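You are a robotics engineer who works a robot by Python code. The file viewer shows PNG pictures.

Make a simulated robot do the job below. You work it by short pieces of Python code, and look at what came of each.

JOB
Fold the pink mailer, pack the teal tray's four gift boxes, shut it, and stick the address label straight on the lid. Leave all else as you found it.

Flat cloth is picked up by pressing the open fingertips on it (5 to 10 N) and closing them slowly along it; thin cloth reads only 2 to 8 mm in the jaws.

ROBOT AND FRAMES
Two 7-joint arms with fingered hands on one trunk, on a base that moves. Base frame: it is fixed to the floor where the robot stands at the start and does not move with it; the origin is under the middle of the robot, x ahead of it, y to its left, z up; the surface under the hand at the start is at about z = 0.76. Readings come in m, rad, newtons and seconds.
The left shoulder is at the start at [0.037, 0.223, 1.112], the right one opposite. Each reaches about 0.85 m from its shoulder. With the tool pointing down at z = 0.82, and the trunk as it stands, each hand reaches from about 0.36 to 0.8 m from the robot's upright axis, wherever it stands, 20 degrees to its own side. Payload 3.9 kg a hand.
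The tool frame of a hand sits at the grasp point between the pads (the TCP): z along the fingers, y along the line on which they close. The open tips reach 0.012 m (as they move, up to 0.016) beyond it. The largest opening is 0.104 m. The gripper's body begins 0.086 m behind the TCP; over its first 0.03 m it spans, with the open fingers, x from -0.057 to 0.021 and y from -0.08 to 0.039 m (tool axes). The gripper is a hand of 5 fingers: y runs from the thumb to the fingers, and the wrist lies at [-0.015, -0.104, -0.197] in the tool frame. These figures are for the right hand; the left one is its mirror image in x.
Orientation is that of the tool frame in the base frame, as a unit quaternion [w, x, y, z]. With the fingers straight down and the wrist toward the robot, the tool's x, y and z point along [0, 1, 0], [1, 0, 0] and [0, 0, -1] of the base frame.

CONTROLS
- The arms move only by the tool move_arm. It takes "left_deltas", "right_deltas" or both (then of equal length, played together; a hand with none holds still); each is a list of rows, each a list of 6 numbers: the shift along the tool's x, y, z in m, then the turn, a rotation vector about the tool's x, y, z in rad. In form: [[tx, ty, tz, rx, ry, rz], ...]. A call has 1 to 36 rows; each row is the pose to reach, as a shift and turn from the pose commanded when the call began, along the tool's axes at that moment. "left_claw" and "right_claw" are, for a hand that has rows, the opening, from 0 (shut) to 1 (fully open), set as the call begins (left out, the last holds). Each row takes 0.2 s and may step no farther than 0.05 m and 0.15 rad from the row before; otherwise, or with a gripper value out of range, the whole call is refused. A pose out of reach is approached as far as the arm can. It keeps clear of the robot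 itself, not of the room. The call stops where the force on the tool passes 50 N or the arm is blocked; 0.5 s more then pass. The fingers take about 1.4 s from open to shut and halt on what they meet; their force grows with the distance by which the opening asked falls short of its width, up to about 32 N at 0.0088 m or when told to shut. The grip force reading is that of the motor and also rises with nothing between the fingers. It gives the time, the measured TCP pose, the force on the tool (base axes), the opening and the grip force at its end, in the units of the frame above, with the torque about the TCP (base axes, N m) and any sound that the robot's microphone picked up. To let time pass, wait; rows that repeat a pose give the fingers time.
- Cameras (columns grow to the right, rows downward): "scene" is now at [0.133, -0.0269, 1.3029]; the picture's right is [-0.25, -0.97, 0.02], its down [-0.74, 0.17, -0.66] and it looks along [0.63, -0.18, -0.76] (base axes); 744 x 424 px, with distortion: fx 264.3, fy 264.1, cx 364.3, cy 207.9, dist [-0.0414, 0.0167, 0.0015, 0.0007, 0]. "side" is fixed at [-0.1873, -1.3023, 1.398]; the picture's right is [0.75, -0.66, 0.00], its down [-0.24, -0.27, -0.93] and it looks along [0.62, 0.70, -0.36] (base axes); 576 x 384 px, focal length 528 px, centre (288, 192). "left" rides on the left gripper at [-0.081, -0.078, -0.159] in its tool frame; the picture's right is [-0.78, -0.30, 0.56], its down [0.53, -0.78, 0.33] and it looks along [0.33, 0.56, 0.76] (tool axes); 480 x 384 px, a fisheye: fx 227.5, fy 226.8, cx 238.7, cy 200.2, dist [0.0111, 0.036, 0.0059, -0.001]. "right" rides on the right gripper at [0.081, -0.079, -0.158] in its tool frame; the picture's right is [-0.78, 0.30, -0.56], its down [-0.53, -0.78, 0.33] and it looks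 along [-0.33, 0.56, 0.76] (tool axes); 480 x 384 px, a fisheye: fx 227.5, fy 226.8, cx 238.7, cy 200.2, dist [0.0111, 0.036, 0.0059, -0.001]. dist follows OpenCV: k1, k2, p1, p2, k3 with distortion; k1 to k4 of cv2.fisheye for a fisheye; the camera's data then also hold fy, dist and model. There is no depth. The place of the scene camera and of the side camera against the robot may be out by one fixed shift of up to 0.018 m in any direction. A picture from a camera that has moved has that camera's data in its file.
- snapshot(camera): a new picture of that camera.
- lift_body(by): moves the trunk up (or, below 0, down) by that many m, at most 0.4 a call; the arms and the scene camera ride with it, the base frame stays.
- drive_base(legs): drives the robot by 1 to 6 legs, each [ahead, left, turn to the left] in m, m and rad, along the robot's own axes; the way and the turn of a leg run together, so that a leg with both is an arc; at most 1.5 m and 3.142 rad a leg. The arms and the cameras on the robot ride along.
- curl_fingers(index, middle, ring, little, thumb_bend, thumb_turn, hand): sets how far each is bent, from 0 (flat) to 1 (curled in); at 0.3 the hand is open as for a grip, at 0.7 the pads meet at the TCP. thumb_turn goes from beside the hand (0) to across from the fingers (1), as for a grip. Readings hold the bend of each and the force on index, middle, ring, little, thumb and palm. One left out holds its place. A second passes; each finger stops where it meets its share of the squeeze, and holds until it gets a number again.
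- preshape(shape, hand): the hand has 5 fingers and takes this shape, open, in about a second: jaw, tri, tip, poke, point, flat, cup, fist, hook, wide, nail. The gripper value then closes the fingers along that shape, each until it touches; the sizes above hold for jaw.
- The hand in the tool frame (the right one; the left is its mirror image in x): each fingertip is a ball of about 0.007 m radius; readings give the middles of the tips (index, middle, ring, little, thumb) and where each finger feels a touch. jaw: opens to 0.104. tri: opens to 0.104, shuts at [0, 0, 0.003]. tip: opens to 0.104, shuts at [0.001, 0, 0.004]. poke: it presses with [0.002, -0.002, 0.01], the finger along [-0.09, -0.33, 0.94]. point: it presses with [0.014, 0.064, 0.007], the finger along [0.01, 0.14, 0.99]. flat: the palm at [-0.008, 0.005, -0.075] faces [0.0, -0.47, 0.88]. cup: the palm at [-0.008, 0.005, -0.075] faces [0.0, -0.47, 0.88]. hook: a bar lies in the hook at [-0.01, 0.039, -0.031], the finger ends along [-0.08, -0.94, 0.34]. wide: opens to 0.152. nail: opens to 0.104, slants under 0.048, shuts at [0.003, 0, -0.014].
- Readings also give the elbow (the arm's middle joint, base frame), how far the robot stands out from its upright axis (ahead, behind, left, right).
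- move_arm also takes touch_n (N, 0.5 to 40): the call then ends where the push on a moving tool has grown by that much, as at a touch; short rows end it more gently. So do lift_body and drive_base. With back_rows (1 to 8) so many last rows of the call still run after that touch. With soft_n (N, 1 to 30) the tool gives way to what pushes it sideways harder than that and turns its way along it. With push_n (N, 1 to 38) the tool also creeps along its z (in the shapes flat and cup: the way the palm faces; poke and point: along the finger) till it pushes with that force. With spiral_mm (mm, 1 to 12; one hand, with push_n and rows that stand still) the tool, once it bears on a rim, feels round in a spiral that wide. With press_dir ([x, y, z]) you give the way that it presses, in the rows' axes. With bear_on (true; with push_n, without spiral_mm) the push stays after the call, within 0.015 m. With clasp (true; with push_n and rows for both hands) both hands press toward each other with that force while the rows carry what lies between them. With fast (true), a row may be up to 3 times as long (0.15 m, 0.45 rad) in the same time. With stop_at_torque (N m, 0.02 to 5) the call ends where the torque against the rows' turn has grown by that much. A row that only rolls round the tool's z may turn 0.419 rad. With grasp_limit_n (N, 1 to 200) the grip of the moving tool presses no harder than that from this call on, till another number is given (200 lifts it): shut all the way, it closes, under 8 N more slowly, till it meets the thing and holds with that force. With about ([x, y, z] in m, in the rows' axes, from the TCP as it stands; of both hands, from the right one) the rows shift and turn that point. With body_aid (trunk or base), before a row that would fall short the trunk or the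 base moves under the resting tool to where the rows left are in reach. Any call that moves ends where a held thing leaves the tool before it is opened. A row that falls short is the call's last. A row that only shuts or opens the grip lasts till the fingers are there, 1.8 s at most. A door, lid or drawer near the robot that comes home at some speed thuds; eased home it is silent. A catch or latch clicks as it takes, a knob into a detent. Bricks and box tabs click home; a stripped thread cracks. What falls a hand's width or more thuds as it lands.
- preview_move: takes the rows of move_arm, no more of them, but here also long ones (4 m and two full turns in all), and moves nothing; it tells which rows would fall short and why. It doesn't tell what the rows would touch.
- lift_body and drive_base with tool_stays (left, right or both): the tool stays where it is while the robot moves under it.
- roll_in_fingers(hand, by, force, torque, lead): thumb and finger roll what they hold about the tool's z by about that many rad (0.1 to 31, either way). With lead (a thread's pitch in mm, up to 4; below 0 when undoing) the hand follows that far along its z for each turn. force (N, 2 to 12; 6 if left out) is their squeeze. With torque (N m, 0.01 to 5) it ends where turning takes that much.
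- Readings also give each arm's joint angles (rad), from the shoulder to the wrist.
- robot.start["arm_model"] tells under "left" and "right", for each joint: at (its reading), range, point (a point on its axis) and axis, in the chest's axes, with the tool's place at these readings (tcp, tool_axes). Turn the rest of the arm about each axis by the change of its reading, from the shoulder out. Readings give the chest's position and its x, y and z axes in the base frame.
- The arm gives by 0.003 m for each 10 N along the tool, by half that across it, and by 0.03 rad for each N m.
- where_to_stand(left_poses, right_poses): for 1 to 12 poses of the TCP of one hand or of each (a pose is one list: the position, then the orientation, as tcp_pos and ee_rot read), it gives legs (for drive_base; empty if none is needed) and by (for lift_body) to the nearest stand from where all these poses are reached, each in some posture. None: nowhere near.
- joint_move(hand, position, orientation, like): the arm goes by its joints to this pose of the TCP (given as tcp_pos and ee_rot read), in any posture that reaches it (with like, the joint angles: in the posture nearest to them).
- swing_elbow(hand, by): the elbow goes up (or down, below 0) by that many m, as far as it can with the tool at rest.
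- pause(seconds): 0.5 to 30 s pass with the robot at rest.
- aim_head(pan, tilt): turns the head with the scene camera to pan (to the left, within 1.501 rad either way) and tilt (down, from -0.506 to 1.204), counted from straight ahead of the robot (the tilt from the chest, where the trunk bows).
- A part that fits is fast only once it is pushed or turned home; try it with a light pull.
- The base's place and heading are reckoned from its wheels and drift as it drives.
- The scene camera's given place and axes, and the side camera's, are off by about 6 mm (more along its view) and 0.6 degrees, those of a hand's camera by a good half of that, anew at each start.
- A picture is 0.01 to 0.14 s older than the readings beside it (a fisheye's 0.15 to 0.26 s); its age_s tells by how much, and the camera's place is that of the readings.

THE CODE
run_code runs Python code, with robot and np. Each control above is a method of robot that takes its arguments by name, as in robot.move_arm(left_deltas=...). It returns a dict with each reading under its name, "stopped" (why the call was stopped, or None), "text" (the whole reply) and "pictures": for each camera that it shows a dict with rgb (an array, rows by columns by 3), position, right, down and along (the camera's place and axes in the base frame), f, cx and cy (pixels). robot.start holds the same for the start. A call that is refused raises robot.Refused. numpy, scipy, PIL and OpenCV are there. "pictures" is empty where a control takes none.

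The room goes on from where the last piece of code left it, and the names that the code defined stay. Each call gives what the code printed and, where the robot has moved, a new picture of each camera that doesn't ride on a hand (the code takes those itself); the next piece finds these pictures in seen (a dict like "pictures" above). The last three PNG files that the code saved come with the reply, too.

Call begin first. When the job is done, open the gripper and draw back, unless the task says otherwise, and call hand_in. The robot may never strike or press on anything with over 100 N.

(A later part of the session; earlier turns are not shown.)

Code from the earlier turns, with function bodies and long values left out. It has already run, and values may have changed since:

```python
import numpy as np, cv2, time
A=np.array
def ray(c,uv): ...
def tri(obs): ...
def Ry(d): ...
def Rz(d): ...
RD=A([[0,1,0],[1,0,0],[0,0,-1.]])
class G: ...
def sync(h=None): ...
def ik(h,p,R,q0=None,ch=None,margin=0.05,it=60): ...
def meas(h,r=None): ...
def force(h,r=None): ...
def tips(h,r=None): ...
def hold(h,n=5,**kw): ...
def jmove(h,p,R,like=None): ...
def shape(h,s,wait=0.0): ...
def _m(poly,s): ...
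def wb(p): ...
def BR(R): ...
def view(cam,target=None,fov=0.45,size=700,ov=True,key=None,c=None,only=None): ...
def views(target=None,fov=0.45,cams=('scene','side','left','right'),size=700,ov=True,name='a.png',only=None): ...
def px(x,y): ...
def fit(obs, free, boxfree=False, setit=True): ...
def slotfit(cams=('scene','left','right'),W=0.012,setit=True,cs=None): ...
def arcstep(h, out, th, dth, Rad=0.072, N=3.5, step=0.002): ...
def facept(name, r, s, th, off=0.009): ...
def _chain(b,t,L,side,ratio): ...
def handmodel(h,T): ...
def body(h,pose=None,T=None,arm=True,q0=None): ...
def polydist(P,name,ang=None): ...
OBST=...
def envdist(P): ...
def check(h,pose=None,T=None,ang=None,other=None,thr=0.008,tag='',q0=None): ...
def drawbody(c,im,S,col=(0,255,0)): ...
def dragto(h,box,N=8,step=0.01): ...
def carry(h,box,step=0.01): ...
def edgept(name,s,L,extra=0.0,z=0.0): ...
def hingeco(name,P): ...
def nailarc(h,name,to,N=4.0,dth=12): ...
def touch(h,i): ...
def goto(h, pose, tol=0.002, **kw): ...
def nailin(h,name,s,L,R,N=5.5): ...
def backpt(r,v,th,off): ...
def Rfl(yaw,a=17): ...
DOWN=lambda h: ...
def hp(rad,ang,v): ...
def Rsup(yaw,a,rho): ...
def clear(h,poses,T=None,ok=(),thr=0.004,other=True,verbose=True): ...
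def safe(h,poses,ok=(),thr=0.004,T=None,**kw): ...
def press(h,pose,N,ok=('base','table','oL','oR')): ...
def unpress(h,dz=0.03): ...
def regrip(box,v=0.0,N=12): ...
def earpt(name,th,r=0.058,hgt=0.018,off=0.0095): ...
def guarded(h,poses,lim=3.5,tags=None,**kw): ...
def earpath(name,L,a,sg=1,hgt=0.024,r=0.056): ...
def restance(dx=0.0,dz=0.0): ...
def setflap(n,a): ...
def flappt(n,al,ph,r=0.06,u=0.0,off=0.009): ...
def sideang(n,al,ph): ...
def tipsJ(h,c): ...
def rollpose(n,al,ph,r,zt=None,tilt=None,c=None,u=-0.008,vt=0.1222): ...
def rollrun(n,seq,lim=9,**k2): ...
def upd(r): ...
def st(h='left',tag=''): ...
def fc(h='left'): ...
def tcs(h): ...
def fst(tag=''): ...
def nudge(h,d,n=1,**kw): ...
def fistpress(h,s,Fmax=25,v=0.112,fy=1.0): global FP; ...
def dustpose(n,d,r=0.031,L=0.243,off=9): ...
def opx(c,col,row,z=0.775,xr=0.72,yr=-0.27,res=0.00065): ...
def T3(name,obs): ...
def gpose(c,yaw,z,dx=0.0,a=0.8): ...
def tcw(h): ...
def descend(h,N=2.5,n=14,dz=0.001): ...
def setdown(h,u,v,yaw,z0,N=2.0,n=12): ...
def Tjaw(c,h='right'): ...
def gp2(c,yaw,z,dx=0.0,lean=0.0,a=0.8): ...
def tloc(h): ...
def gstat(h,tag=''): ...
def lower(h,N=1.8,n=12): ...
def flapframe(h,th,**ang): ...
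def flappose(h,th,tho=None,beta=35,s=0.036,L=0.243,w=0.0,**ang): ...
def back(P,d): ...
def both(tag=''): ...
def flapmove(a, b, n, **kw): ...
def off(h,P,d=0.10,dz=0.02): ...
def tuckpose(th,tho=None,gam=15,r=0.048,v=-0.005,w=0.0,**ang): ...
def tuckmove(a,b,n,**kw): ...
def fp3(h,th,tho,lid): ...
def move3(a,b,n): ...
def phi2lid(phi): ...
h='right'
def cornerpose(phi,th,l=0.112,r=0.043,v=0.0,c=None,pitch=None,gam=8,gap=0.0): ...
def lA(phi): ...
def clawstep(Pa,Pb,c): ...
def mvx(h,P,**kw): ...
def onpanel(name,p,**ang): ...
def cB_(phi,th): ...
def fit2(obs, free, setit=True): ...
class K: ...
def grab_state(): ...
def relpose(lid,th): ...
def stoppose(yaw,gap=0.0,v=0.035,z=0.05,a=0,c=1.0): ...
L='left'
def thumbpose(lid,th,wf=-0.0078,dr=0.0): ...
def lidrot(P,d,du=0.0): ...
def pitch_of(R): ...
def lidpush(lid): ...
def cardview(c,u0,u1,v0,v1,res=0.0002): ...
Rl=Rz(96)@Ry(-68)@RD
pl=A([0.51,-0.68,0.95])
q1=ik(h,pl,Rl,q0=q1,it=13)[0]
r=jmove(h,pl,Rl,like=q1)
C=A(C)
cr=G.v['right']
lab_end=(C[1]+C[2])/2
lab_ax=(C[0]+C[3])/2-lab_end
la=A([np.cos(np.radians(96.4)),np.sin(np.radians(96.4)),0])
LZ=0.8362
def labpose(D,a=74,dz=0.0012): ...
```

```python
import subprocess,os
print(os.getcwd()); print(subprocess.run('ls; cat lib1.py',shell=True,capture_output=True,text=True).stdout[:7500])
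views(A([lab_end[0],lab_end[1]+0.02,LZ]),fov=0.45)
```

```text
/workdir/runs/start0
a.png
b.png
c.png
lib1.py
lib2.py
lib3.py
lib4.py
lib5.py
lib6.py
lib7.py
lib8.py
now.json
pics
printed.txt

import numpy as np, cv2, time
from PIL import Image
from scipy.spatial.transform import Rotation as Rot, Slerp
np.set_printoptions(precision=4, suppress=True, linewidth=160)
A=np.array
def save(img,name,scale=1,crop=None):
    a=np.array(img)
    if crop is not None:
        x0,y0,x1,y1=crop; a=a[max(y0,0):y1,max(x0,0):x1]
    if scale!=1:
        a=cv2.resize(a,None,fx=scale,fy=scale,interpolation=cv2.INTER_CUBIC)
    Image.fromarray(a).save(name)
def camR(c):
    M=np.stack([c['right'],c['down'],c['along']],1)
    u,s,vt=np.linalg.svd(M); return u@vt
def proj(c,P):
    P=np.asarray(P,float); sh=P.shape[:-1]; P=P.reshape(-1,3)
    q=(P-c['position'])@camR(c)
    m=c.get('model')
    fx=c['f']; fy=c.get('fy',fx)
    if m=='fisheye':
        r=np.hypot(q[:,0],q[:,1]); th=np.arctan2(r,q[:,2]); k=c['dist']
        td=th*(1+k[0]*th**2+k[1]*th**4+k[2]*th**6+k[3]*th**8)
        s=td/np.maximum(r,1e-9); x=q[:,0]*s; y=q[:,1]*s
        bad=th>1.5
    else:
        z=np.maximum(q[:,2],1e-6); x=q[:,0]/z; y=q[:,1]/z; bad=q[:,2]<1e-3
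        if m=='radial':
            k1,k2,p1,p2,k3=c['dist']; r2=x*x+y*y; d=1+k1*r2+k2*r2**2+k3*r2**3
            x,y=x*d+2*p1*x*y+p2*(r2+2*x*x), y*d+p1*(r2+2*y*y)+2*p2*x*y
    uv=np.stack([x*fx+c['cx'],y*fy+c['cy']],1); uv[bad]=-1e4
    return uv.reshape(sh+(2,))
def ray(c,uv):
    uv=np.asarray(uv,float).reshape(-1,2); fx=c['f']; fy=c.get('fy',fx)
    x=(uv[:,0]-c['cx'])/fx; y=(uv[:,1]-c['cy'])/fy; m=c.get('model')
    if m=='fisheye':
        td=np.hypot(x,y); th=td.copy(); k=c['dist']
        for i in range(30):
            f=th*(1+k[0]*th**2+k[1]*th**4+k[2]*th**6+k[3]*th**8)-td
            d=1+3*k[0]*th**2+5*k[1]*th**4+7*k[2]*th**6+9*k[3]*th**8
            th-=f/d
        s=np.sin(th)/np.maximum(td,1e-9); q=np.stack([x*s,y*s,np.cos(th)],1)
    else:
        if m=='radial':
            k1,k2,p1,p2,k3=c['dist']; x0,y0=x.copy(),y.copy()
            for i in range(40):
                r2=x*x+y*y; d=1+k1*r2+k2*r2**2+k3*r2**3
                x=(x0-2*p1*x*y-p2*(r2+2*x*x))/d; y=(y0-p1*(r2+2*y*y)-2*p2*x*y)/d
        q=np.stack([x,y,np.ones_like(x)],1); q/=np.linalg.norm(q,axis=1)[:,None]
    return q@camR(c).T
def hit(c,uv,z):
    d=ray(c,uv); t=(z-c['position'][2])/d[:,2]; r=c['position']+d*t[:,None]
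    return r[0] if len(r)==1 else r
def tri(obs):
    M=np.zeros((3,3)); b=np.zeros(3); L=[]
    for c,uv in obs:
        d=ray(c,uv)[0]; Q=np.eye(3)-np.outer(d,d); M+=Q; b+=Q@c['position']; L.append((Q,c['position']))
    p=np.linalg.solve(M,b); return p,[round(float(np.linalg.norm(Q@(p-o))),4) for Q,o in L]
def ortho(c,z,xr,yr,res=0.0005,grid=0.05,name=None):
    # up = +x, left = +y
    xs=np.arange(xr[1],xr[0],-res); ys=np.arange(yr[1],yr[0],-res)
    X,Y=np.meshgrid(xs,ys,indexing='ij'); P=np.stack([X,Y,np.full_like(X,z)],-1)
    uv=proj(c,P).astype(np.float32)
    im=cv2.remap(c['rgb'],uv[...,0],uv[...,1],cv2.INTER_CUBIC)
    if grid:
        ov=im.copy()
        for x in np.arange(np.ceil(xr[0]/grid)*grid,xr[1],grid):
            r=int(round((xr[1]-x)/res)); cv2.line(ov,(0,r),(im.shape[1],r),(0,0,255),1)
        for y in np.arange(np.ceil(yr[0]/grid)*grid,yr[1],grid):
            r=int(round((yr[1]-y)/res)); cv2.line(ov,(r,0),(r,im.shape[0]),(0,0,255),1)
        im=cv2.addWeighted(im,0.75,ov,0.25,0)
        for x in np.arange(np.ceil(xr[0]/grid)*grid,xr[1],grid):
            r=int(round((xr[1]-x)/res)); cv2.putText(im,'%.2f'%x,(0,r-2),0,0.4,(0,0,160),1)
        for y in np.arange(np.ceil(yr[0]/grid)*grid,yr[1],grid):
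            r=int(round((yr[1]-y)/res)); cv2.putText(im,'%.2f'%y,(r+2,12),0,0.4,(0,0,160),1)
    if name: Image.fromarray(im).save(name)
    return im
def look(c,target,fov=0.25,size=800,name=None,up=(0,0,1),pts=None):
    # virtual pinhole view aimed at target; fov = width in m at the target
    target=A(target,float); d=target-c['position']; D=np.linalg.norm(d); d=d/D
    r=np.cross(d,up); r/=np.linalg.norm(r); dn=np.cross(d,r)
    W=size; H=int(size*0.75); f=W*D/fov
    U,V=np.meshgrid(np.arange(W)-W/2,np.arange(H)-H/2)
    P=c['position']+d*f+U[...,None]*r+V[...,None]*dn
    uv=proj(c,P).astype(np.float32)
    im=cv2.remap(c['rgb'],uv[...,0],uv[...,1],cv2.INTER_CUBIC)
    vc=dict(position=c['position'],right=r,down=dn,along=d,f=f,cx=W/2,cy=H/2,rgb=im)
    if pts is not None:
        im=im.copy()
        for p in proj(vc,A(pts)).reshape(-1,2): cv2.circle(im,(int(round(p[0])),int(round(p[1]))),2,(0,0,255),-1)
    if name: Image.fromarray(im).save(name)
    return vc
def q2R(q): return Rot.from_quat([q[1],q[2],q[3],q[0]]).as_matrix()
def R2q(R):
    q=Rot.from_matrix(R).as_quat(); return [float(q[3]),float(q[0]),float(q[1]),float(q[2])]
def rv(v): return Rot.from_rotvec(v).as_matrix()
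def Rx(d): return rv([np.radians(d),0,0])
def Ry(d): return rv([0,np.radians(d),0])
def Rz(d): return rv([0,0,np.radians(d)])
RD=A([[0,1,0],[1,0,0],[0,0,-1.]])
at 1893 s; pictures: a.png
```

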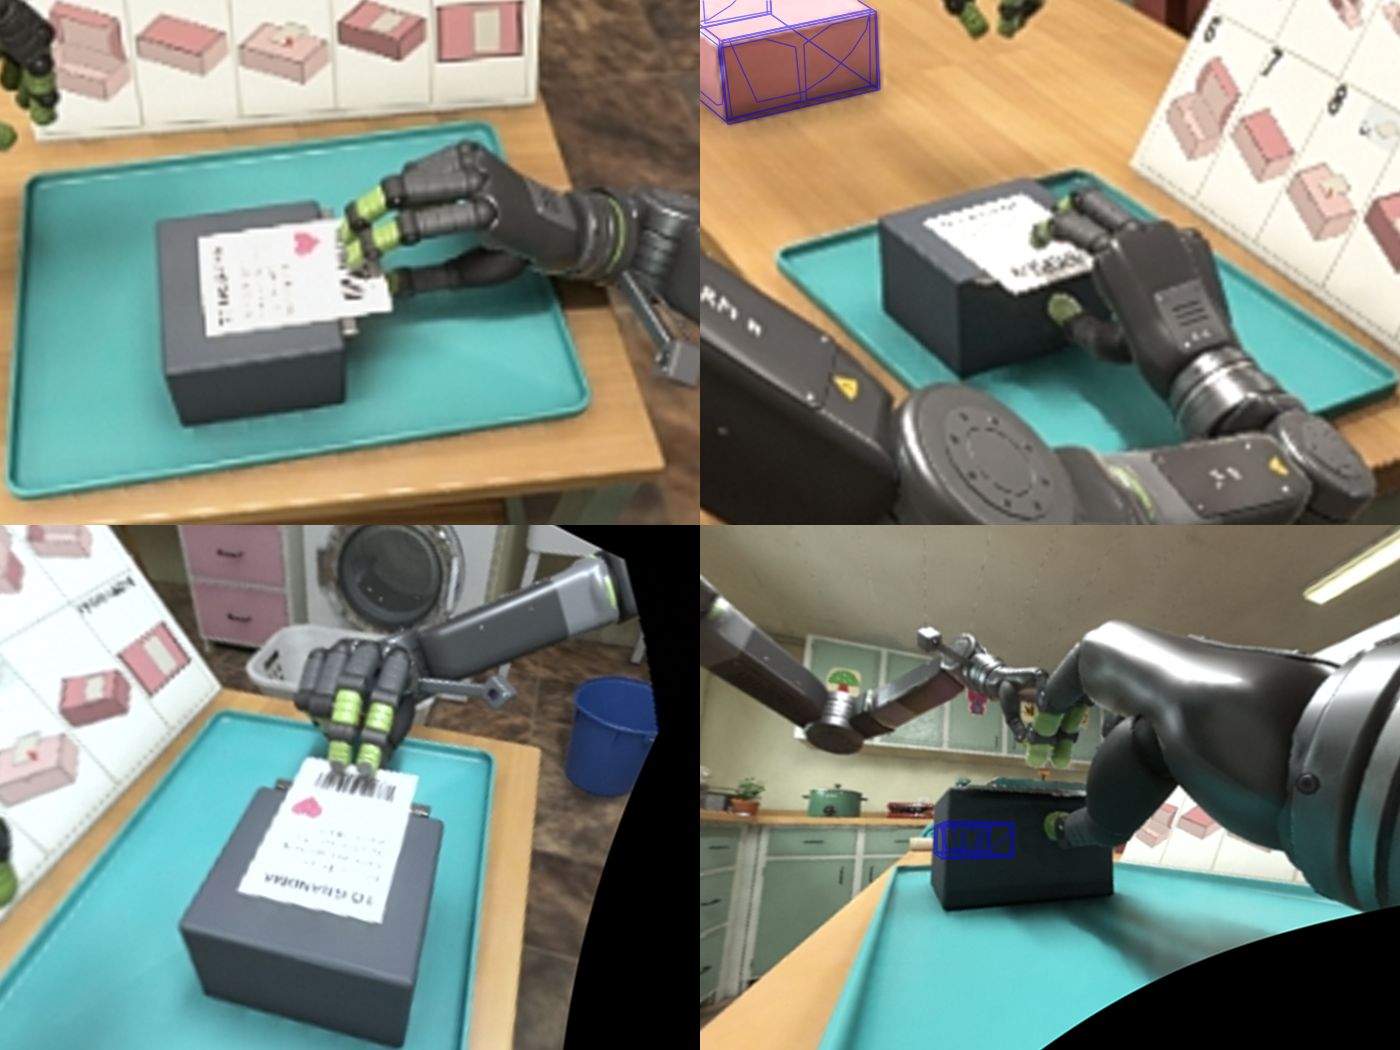

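```python
import re
print(meas(h)[0]-labpose(0.0115)[0], G.cmd[h][0]-labpose(0.0115)[0], force(h))
sync(h)
d=labpose(0.0115)[0]-meas(h)[0]; print(d)
nudge(h,d,2)
print(meas(h)[0]-labpose(0.0115)[0])
hold(h,6,right_claw=0.12)
gstat(h)
T=tips(h); print('depth',(T-A([lab_end[0],lab_end[1],LZ]))@la, 'z',T[:,2]-LZ)
views(A([lab_end[0],lab_end[1]+0.01,LZ]),fov=0.16,ov=False)
```

```text
[ 0.0019 -0.0023  0.0011] [0. 0. 0.] [-0.0425  0.1954 -0.8   ]
[-0.0019  0.0023 -0.0011]
[-0.0008  0.0015 -0.0005]
 w 0.0102 [0.1, 0.1, 0.1, 0.0, 0.1, 0.0] [0.3 0.7 0.1] touch z [] tips z [ 0.0042  0.0039 -0.0548 -0.0625  0.0032]
depth [ 0.0207  0.0205 -0.0416 -0.0495  0.0122] z [ 0.0117  0.0125  0.0093  0.0099 -0.014 ]
at 1896 s; pictures: scene, side, a.png
```

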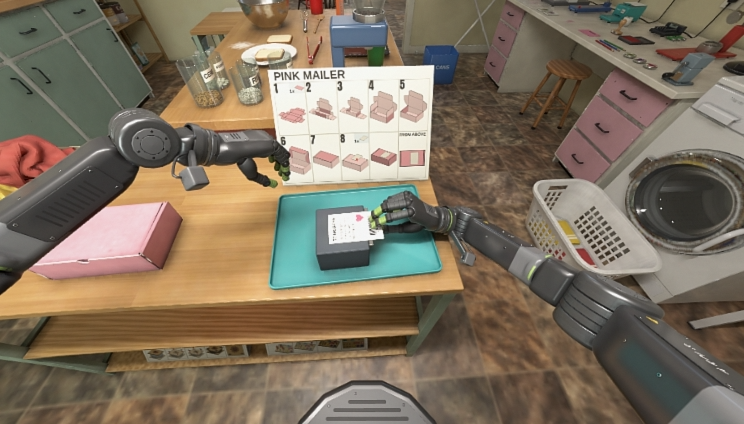

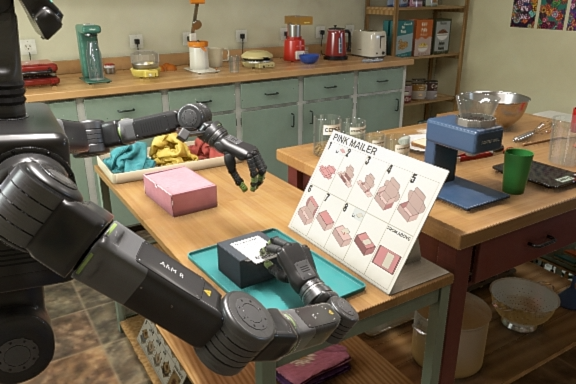

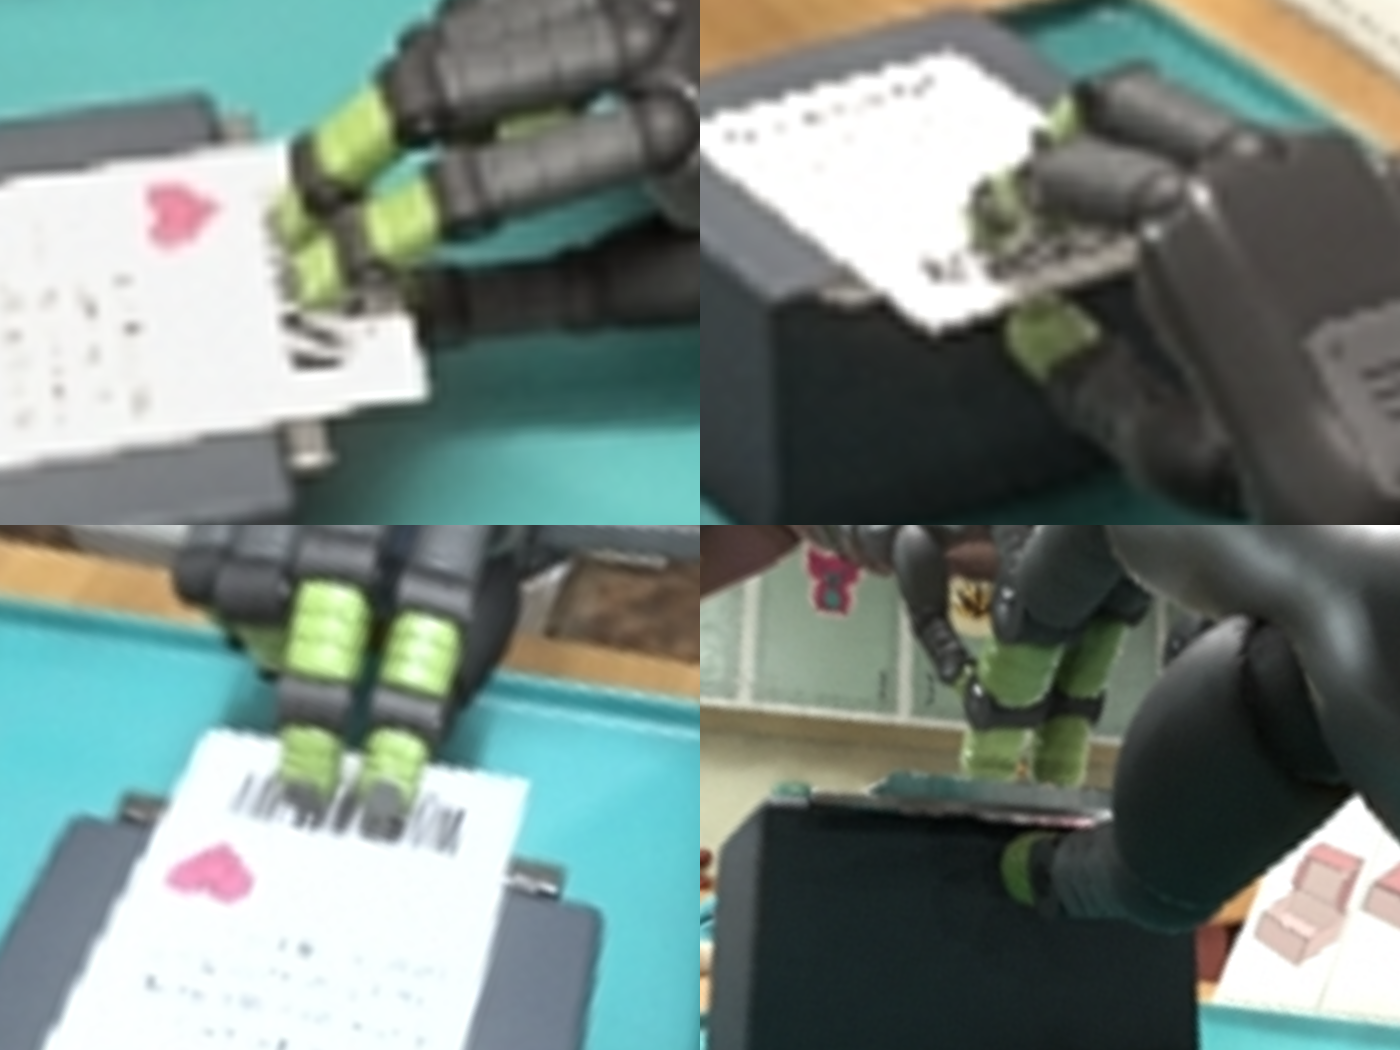

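```python
def labrep(tag=''):
    gstat(h,tag); T=tips(h); print('  depth',(T-A([lab_end[0],lab_end[1],LZ]))@la, 'z',T[:,2]-LZ,'tq',G.r.get(h+'_wrist_torque'), tcw(h))
hold(h,5,right_claw=0.04,grasp_limit_n=8); labrep('0.04')
hold(h,8,right_claw=0.0,grasp_limit_n=8); labrep('0')
print(G.r['stopped'], [k for k in G.r.keys()])
views(A([lab_end[0],lab_end[1]+0.03,LZ]),fov=0.2,ov=False)
```

```text
0.04 w 0.0067 [2.6, 3.3, 0.1, 0.0, 2.8, 0.0] [-0.9  0.6  2.5] touch z [0.0053, 0.0044, None, None, -0.0007] tips z [ 0.0031  0.0024 -0.0646 -0.0697  0.0014]
  depth [ 0.0179  0.0176 -0.0506 -0.0553  0.0129] z [ 0.007   0.0081  0.013   0.0146 -0.0043] tq [0.03, 0.0, -0.05] [[0.5001, -0.5234, 0.8388], [0.5169, -0.5223, 0.8388], None, None, [0.509, -0.5289, 0.8378]]
0 w 0.0049 [3.4, 3.0, 0.0, 0.0, 3.5, 0.0] [ 0.8 -0.   3.2] touch z [0.0047, 0.0051, None, None, -0.0001] tips z [ 0.0037  0.0024 -0.0661 -0.0697  0.001 ]
  depth [ 0.0185  0.0173 -0.0519 -0.0556  0.0125] z [ 0.0078  0.0079  0.0147  0.0144 -0.0037] tq [0.02, 0.03, -0.01] [[0.4992, -0.5241, 0.8399], [0.5166, -0.5218, 0.8391], None, None, [0.508, -0.5285, 0.8382]]
None ['stopped', 'text', 'clock', 'left_tcp_pos', 'left_ee_rot', 'left_wrist_force', 'left_mean force', 'left_wrist_torque', 'left_gripper_width', 'left_gripper_force', 'left_shape', 'left_bend', 'left_finger forces', 'left_fingertips', 'left_joint angles', 'left_elbow', 'right_tcp_pos', 'right_ee_rot', 'right_wrist_force', 'right_mean force', 'right_wrist_torque', 'right_gripper_width', 'right_gripper_force', 'right_shape', 'right_bend', 'right_finger forces', 'right_fingertips', 'right_touch', 'right_joint angles', 'right_elbow', "right joints allow a turn about the tool's z of", 'trunk travel left (down, up)', 'robot x, y, heading', 'stands out', 'chest position',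 'chest axes', 'head pan, tilt', 'pictures']
at 1900 s; pictures: scene, side, a.png
```

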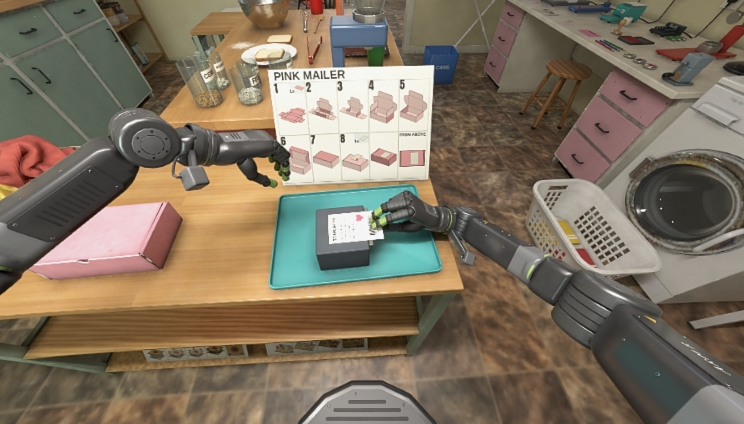

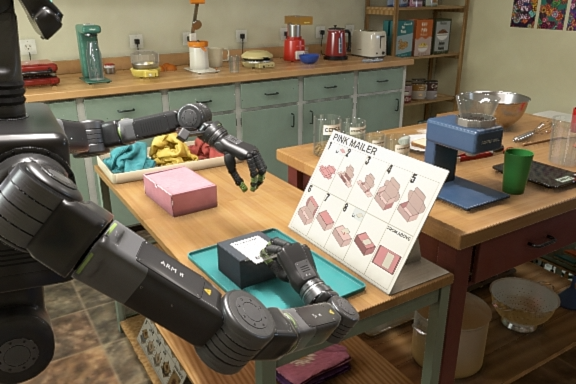

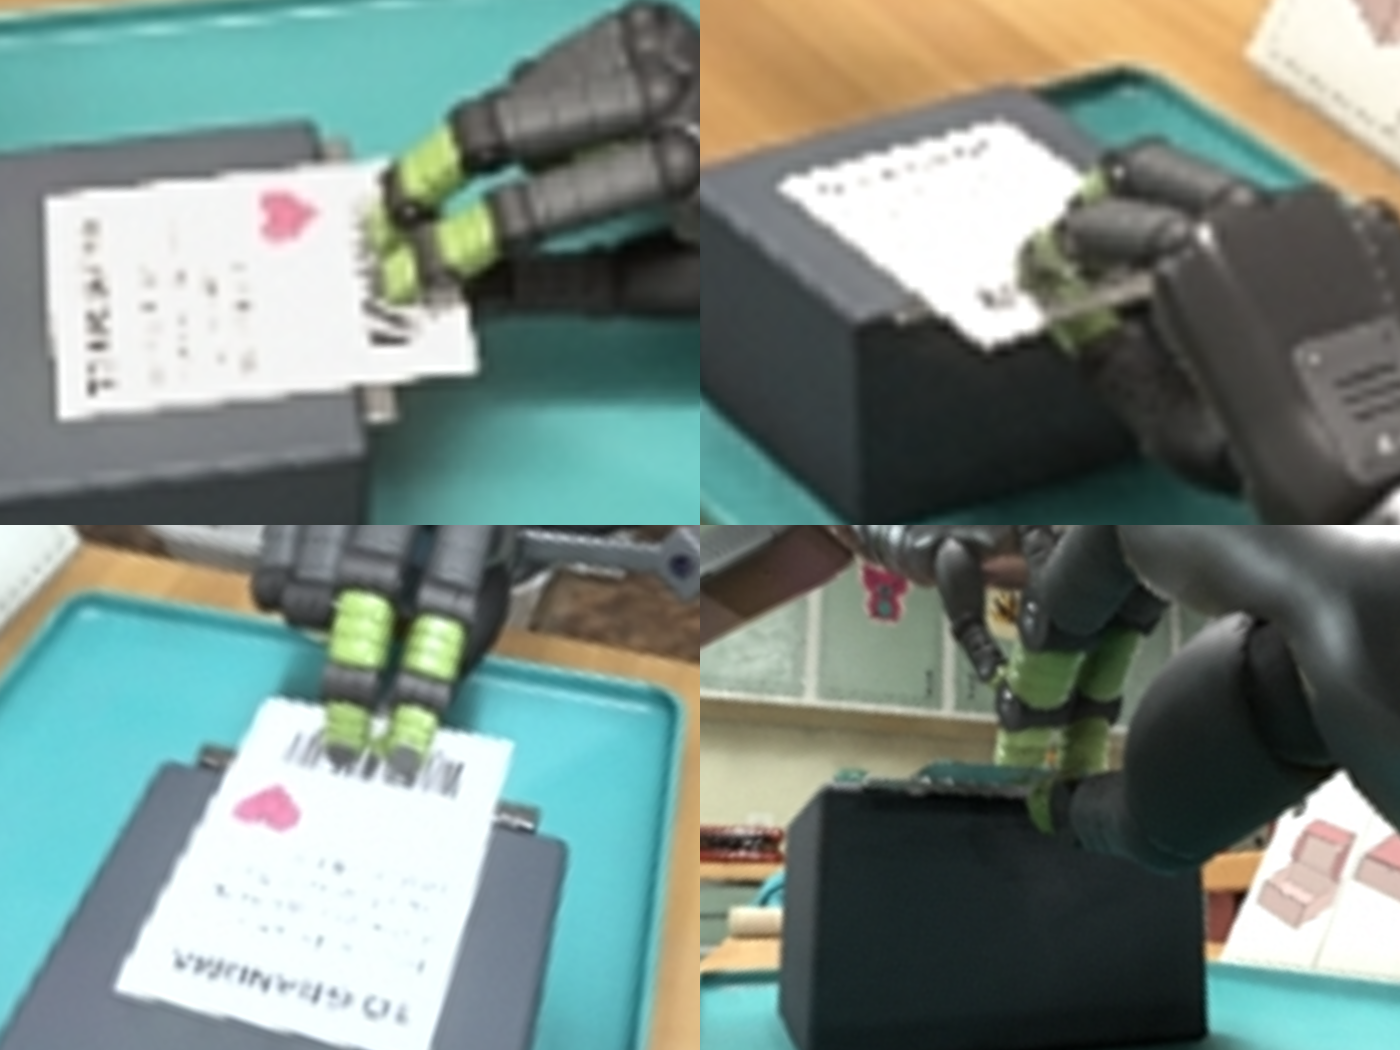

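```python
p0=meas(h)[0].copy()
for k in range(6):
    r=nudge(h,[0,0,0.001],2)
    print(k,np.round(meas(h)[0]-p0,4),np.round(force(h),1),G.r[h+'_finger forces'],'w %.4f'%G.r[h+'_gripper_width'],G.r[h+'_wrist_torque'],r['stopped'],[x for x in r if 'sound' in x])
    if r['stopped'] or np.linalg.norm(force(h))>4.5: break
labrep()
views(A([lab_end[0],lab_end[1]+0.05,LZ]),fov=0.22,ov=False)
```

```text
0 [-0.0003  0.      0.0006] [-0.3 -1.3  2.4] [3.6, 2.1, 0.0, 0.1, 3.9, 0.0] w 0.0044 [0.03, 0.01, 0.02] None []
1 [-0.0008  0.0009  0.0025] [ 0.  -0.2  1. ] [3.2, 2.1, 0.1, 0.0, 5.1, 0.1] w 0.0052 [0.04, -0.02, -0.01] None []
2 [-0.0008 -0.0002  0.0033] [-0.2  0.3  0.7] [3.3, 2.0, 0.0, 0.0, 5.1, 0.1] w 0.0052 [0.02, 0.02, 0.0] None []
3 [-0.0008 -0.0005  0.0035] [-0.1 -0.   0.3] [3.2, 2.1, 0.0, 0.0, 5.1, 0.0] w 0.0052 [0.05, -0.02, 0.02] None []
4 [-0.0011  0.0009  0.0044] [0.3 0.1 0.8] [3.2, 2.0, 0.0, 0.0, 5.0, 0.0] w 0.0052 [0.02, -0.01, 0.0] None []
5 [-0.0017  0.0001  0.0061] [-0.1 -0.5  0.2] [2.7, 2.7, 0.0, 0.0, 5.1, 0.0] w 0.0040 [0.01, 0.01, -0.04] None []
 w 0.0040 [2.7, 2.7, 0.0, 0.0, 5.1, 0.0] [-0.1 -0.5  0.2] touch z [0.0039, 0.0051, None, None, 0.0] tips z [ 0.0038  0.0033 -0.0661 -0.0697  0.0016]
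  depth [ 0.0186  0.0185 -0.0516 -0.0554  0.0131] z [0.0127 0.0137 0.0207 0.0204 0.0012] tq [0.01, 0.01, -0.04] [[0.4993, -0.5248, 0.8449], [0.5154, -0.5219, 0.844], None, None, [0.5067, -0.5284, 0.8438]]
at 1904 s; pictures: scene, side, a.png
```

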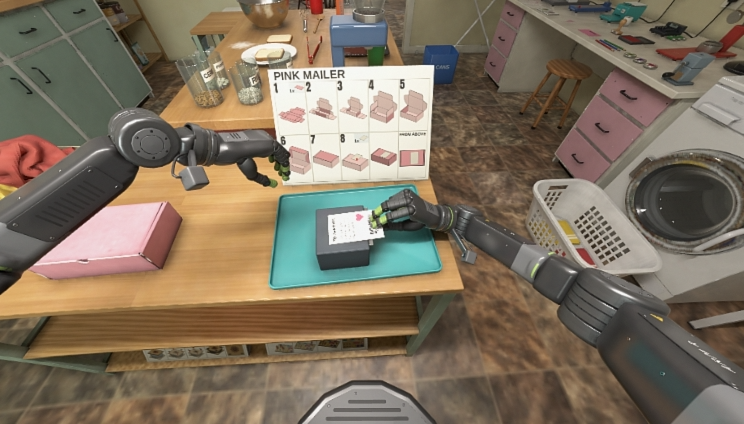

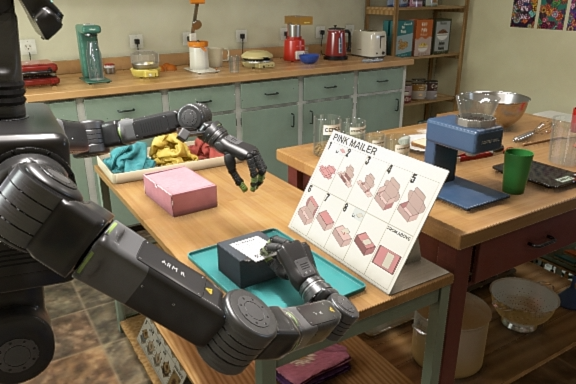

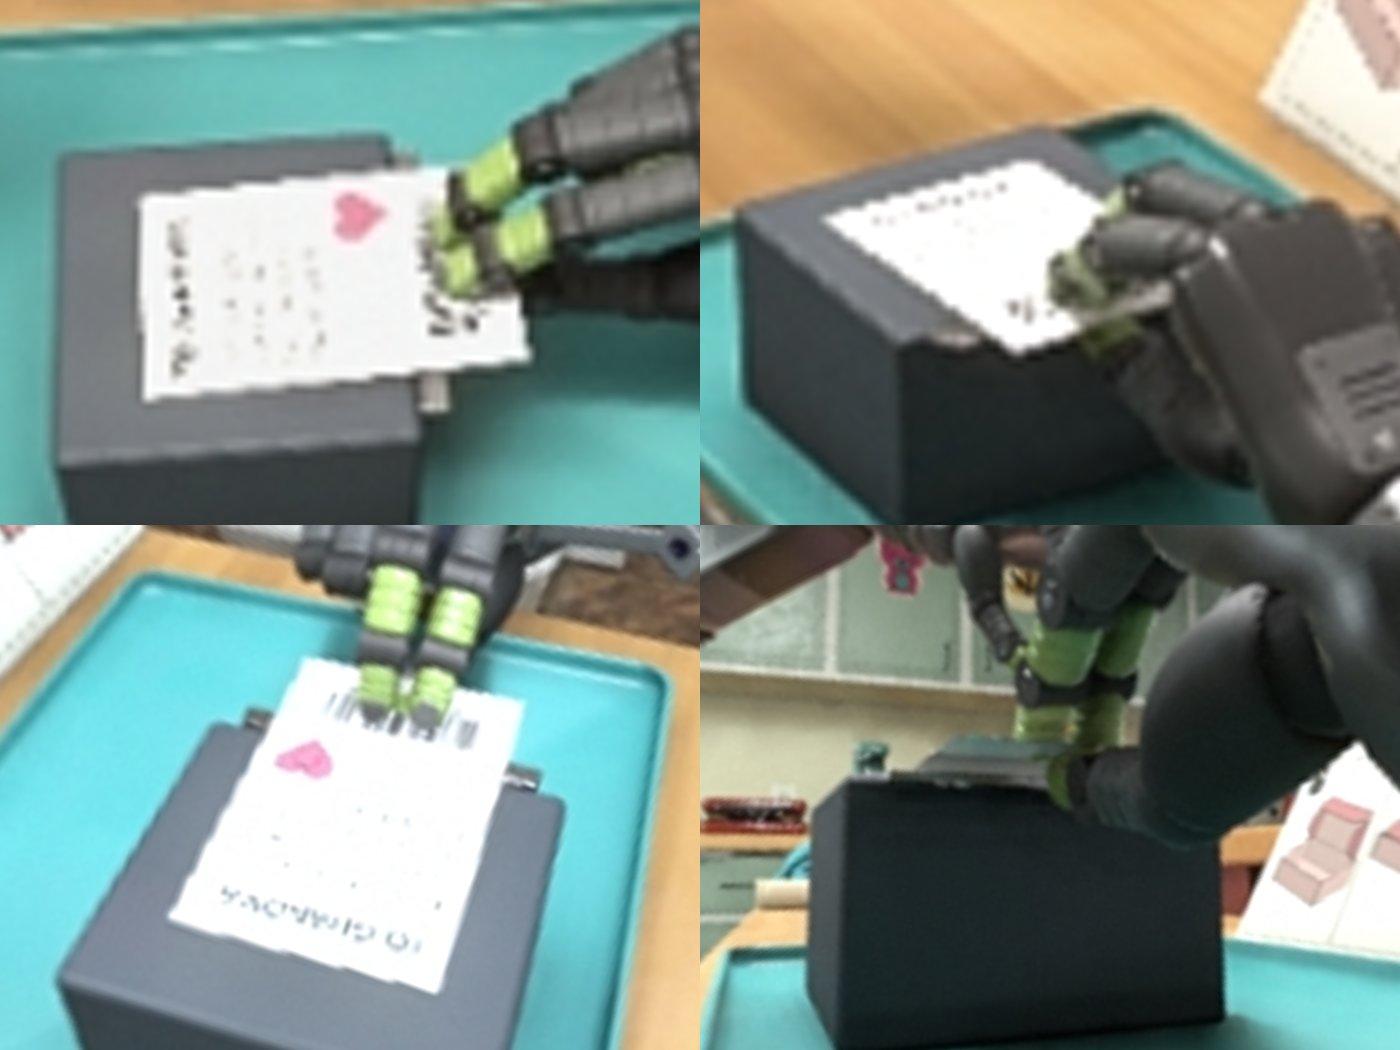

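```python
for k in range(8):
    r=nudge(h,[0,0,0.003],2)
    print(k,np.round(meas(h)[0]-p0,4),np.round(force(h),1),G.r[h+'_finger forces'],'w %.4f'%G.r[h+'_gripper_width'],G.r[h+'_wrist_torque'],r['stopped'],[x for x in r if 'sound' in x])
    if r['stopped'] or np.linalg.norm(force(h))>4.5: break
labrep()
views(A([lab_end[0],lab_end[1]+0.05,LZ+0.015]),fov=0.22,ov=False)
```

```text
0 [-0.0019  0.0004  0.0095] [-1.   0.1  0.1] [2.6, 2.5, 0.1, 0.0, 4.8, 0.0] w 0.0040 [0.05, 0.0, 0.0] None []
1 [-0.001  -0.0001  0.0134] [-0.3  0.3  0.6] [2.5, 2.3, 0.0, 0.0, 4.7, 0.0] w 0.0040 [0.04, -0.02, -0.02] None []
2 [-0.0021  0.0003  0.0152] [-1.1 -0.5  0.5] [2.9, 2.6, 0.0, 0.0, 5.4, 0.1] w 0.0020 [0.0, -0.01, -0.02] None []
3 [-0.0018 -0.0009  0.0187] [-0.  -0.3  0.7] [2.6, 2.6, 0.0, 0.1, 5.2, 0.0] w 0.0020 [0.04, -0.03, 0.0] None []
4 [-0.0026  0.0005  0.0225] [ 0.2 -0.3  0. ] [2.8, 2.8, 0.0, 0.1, 5.6, 0.0] w 0.0015 [0.0, -0.02, 0.02] None []
5 [-0.0015 -0.0008  0.0245] [-0.7 -0.7  0.6] [2.6, 2.8, 0.0, 0.1, 5.4, 0.0] w 0.0015 [0.04, -0.01, 0.0] None []
6 [-0.0004  0.0007  0.0258] [-1.2  0.5 -0.4] [3.3, 2.9, 0.0, 0.0, 5.9, 0.1] w 0.0003 [0.01, -0.01, 0.01] None []
7 [-0.0004 -0.0011  0.0298] [ 0.4 -0.9  0.2] [3.3, 2.7, 0.0, 0.0, 6.0, 0.0] w 0.0000 [-0.02, -0.02, -0.01] None []
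 w 0.0000 [3.3, 2.7, 0.0, 0.0, 6.0, 0.0] [ 0.4 -0.9  0.2] touch z [0.0037, 0.0038, None, None, 0.0017] tips z [ 0.0035  0.0039 -0.0661 -0.0697  0.0015]
  depth [ 0.0168  0.0172 -0.0529 -0.0567  0.0118] z [0.0361 0.0356 0.0445 0.0442 0.0255] tq [-0.02, -0.02, -0.01] [[0.4993, -0.5267, 0.8677], [0.5165, -0.5247, 0.8674], None, None, [0.5077, -0.5277, 0.868]]
at 1910 s; pictures: scene, side, a.png
```

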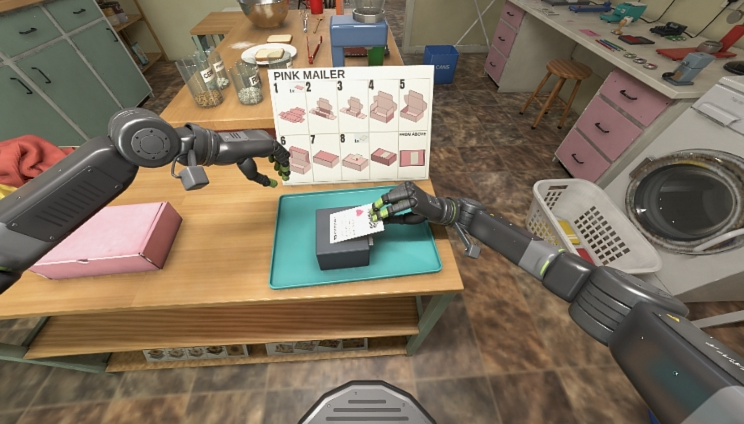

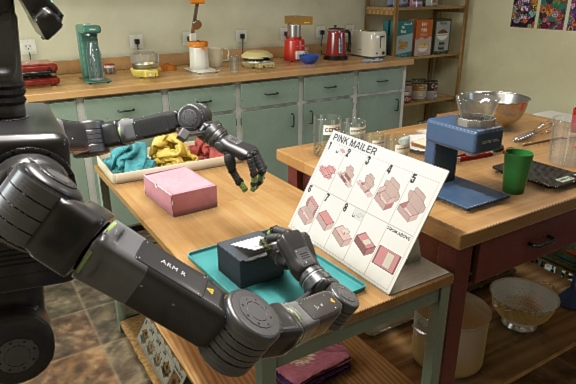

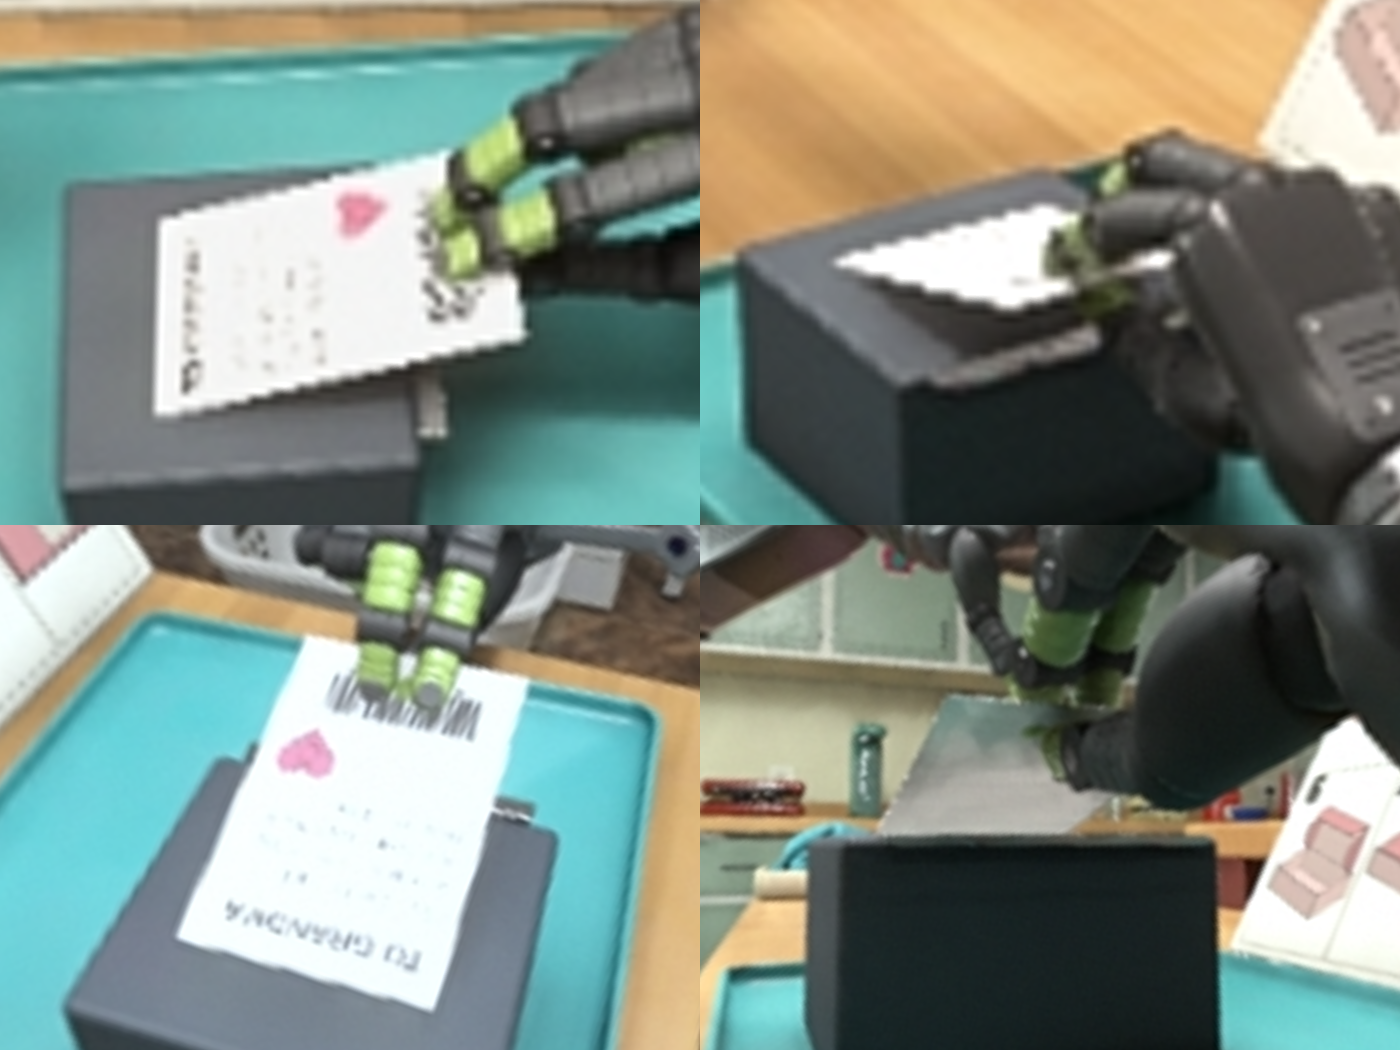

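```python
print(A(G.r[h+'_fingertips']), G.r[h+'_touch'])
for k in range(8):
    r=nudge(h,[0,0,0.004],2)
    print(k,np.round(meas(h)[0]-p0,4),np.round(force(h),1),G.r[h+'_finger forces'],'w %.4f'%G.r[h+'_gripper_width'],A(G.r[h+'_fingertips'])[[0,1,4],1:].ravel(),r['stopped'],[x for x in r if 'sound' in x])
    if r['stopped'] or np.linalg.norm(force(h))>4.5: break
print(A(G.r[h+'_fingertips']), G.r[h+'_touch'])
views(A([lab_end[0],lab_end[1]+0.05,LZ+0.04]),fov=0.22,ov=False)
```

```text
[[ 0.009   0.0072  0.0035]
 [-0.0086  0.0069  0.0039]
 [-0.0252 -0.0038 -0.0661]
 [-0.0375 -0.0051 -0.0697]
 [ 0.0007 -0.0044  0.0015]] [[0.0089, 0.0025, 0.0037], [-0.0084, 0.0022, 0.0038], None, None, [0.0007, 0.0022, 0.0017]]
0 [-0.0008  0.0007  0.0355] [-0.5 -1.1  0.7] [3.6, 2.8, 0.1, 0.0, 6.3, 0.0] w 0.0007 [ 0.0074  0.0042  0.0069  0.0039 -0.0044  0.0015] None []
1 [-0.0006 -0.      0.0386] [ 0.7 -0.2 -0.3] [3.7, 2.8, 0.0, 0.1, 6.2, 0.1] w 0.0007 [ 0.0074  0.0042  0.0069  0.003  -0.0044  0.0015] None []
2 [-0.0011 -0.0009  0.0427] [-0.7  0.3  0.3] [3.6, 2.6, 0.1, 0.1, 6.3, 0.1] w 0.0007 [ 0.0074  0.0042  0.0068  0.0038 -0.004   0.0014] None []
3 [-0.0013 -0.0005  0.046 ] [ 0.1  0.  -0.2] [3.6, 2.7, 0.1, 0.0, 6.3, 0.0] w 0.0007 [ 0.0074  0.0042  0.0068  0.0038 -0.004   0.0014] None []
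4 [-0.0004 -0.0017  0.0506] [0.1 0.3 0.8] [3.5, 2.9, 0.0, 0.0, 6.7, 0.1] w 0.0000 [ 0.0074  0.0042  0.0068  0.0038 -0.0033  0.0017] None []
5 [-0.0007  0.0001  0.0538] [ 0.4 -0.7 -0.1] [3.6, 3.0, 0.0, 0.1, 6.7, 0.0] w 0.0000 [ 0.0074  0.0042  0.0068  0.0038 -0.0033  0.0017] None []
6 [-0.0003 -0.0008  0.0584] [-0.8 -0.7  0.7] [3.6, 3.1, 0.1, 0.0, 6.6, 0.0] w 0.0000 [ 0.0074  0.0042  0.0068  0.0038 -0.0033  0.0017] None []
7 [-0.0004 -0.0007  0.0637] [ 0.7 -0.1  0.9] [3.6, 3.0, 0.0, 0.1, 6.5, 0.0] w 0.0000 [ 0.0074  0.0042  0.0068  0.0038 -0.0033  0.0017] None []
[[ 0.0072  0.0074  0.0042]
 [-0.0092  0.0068  0.0038]
 [-0.0252 -0.0038 -0.0661]
 [-0.0375 -0.0051 -0.0697]
 [-0.0005 -0.0033  0.0017]] [[0.0082, 0.0015, 0.0046], [-0.0087, 0.0022, 0.0026], None, None, [-0.0002, 0.002, 0.0032]]
at 1916 s; pictures: scene, side, a.png
```

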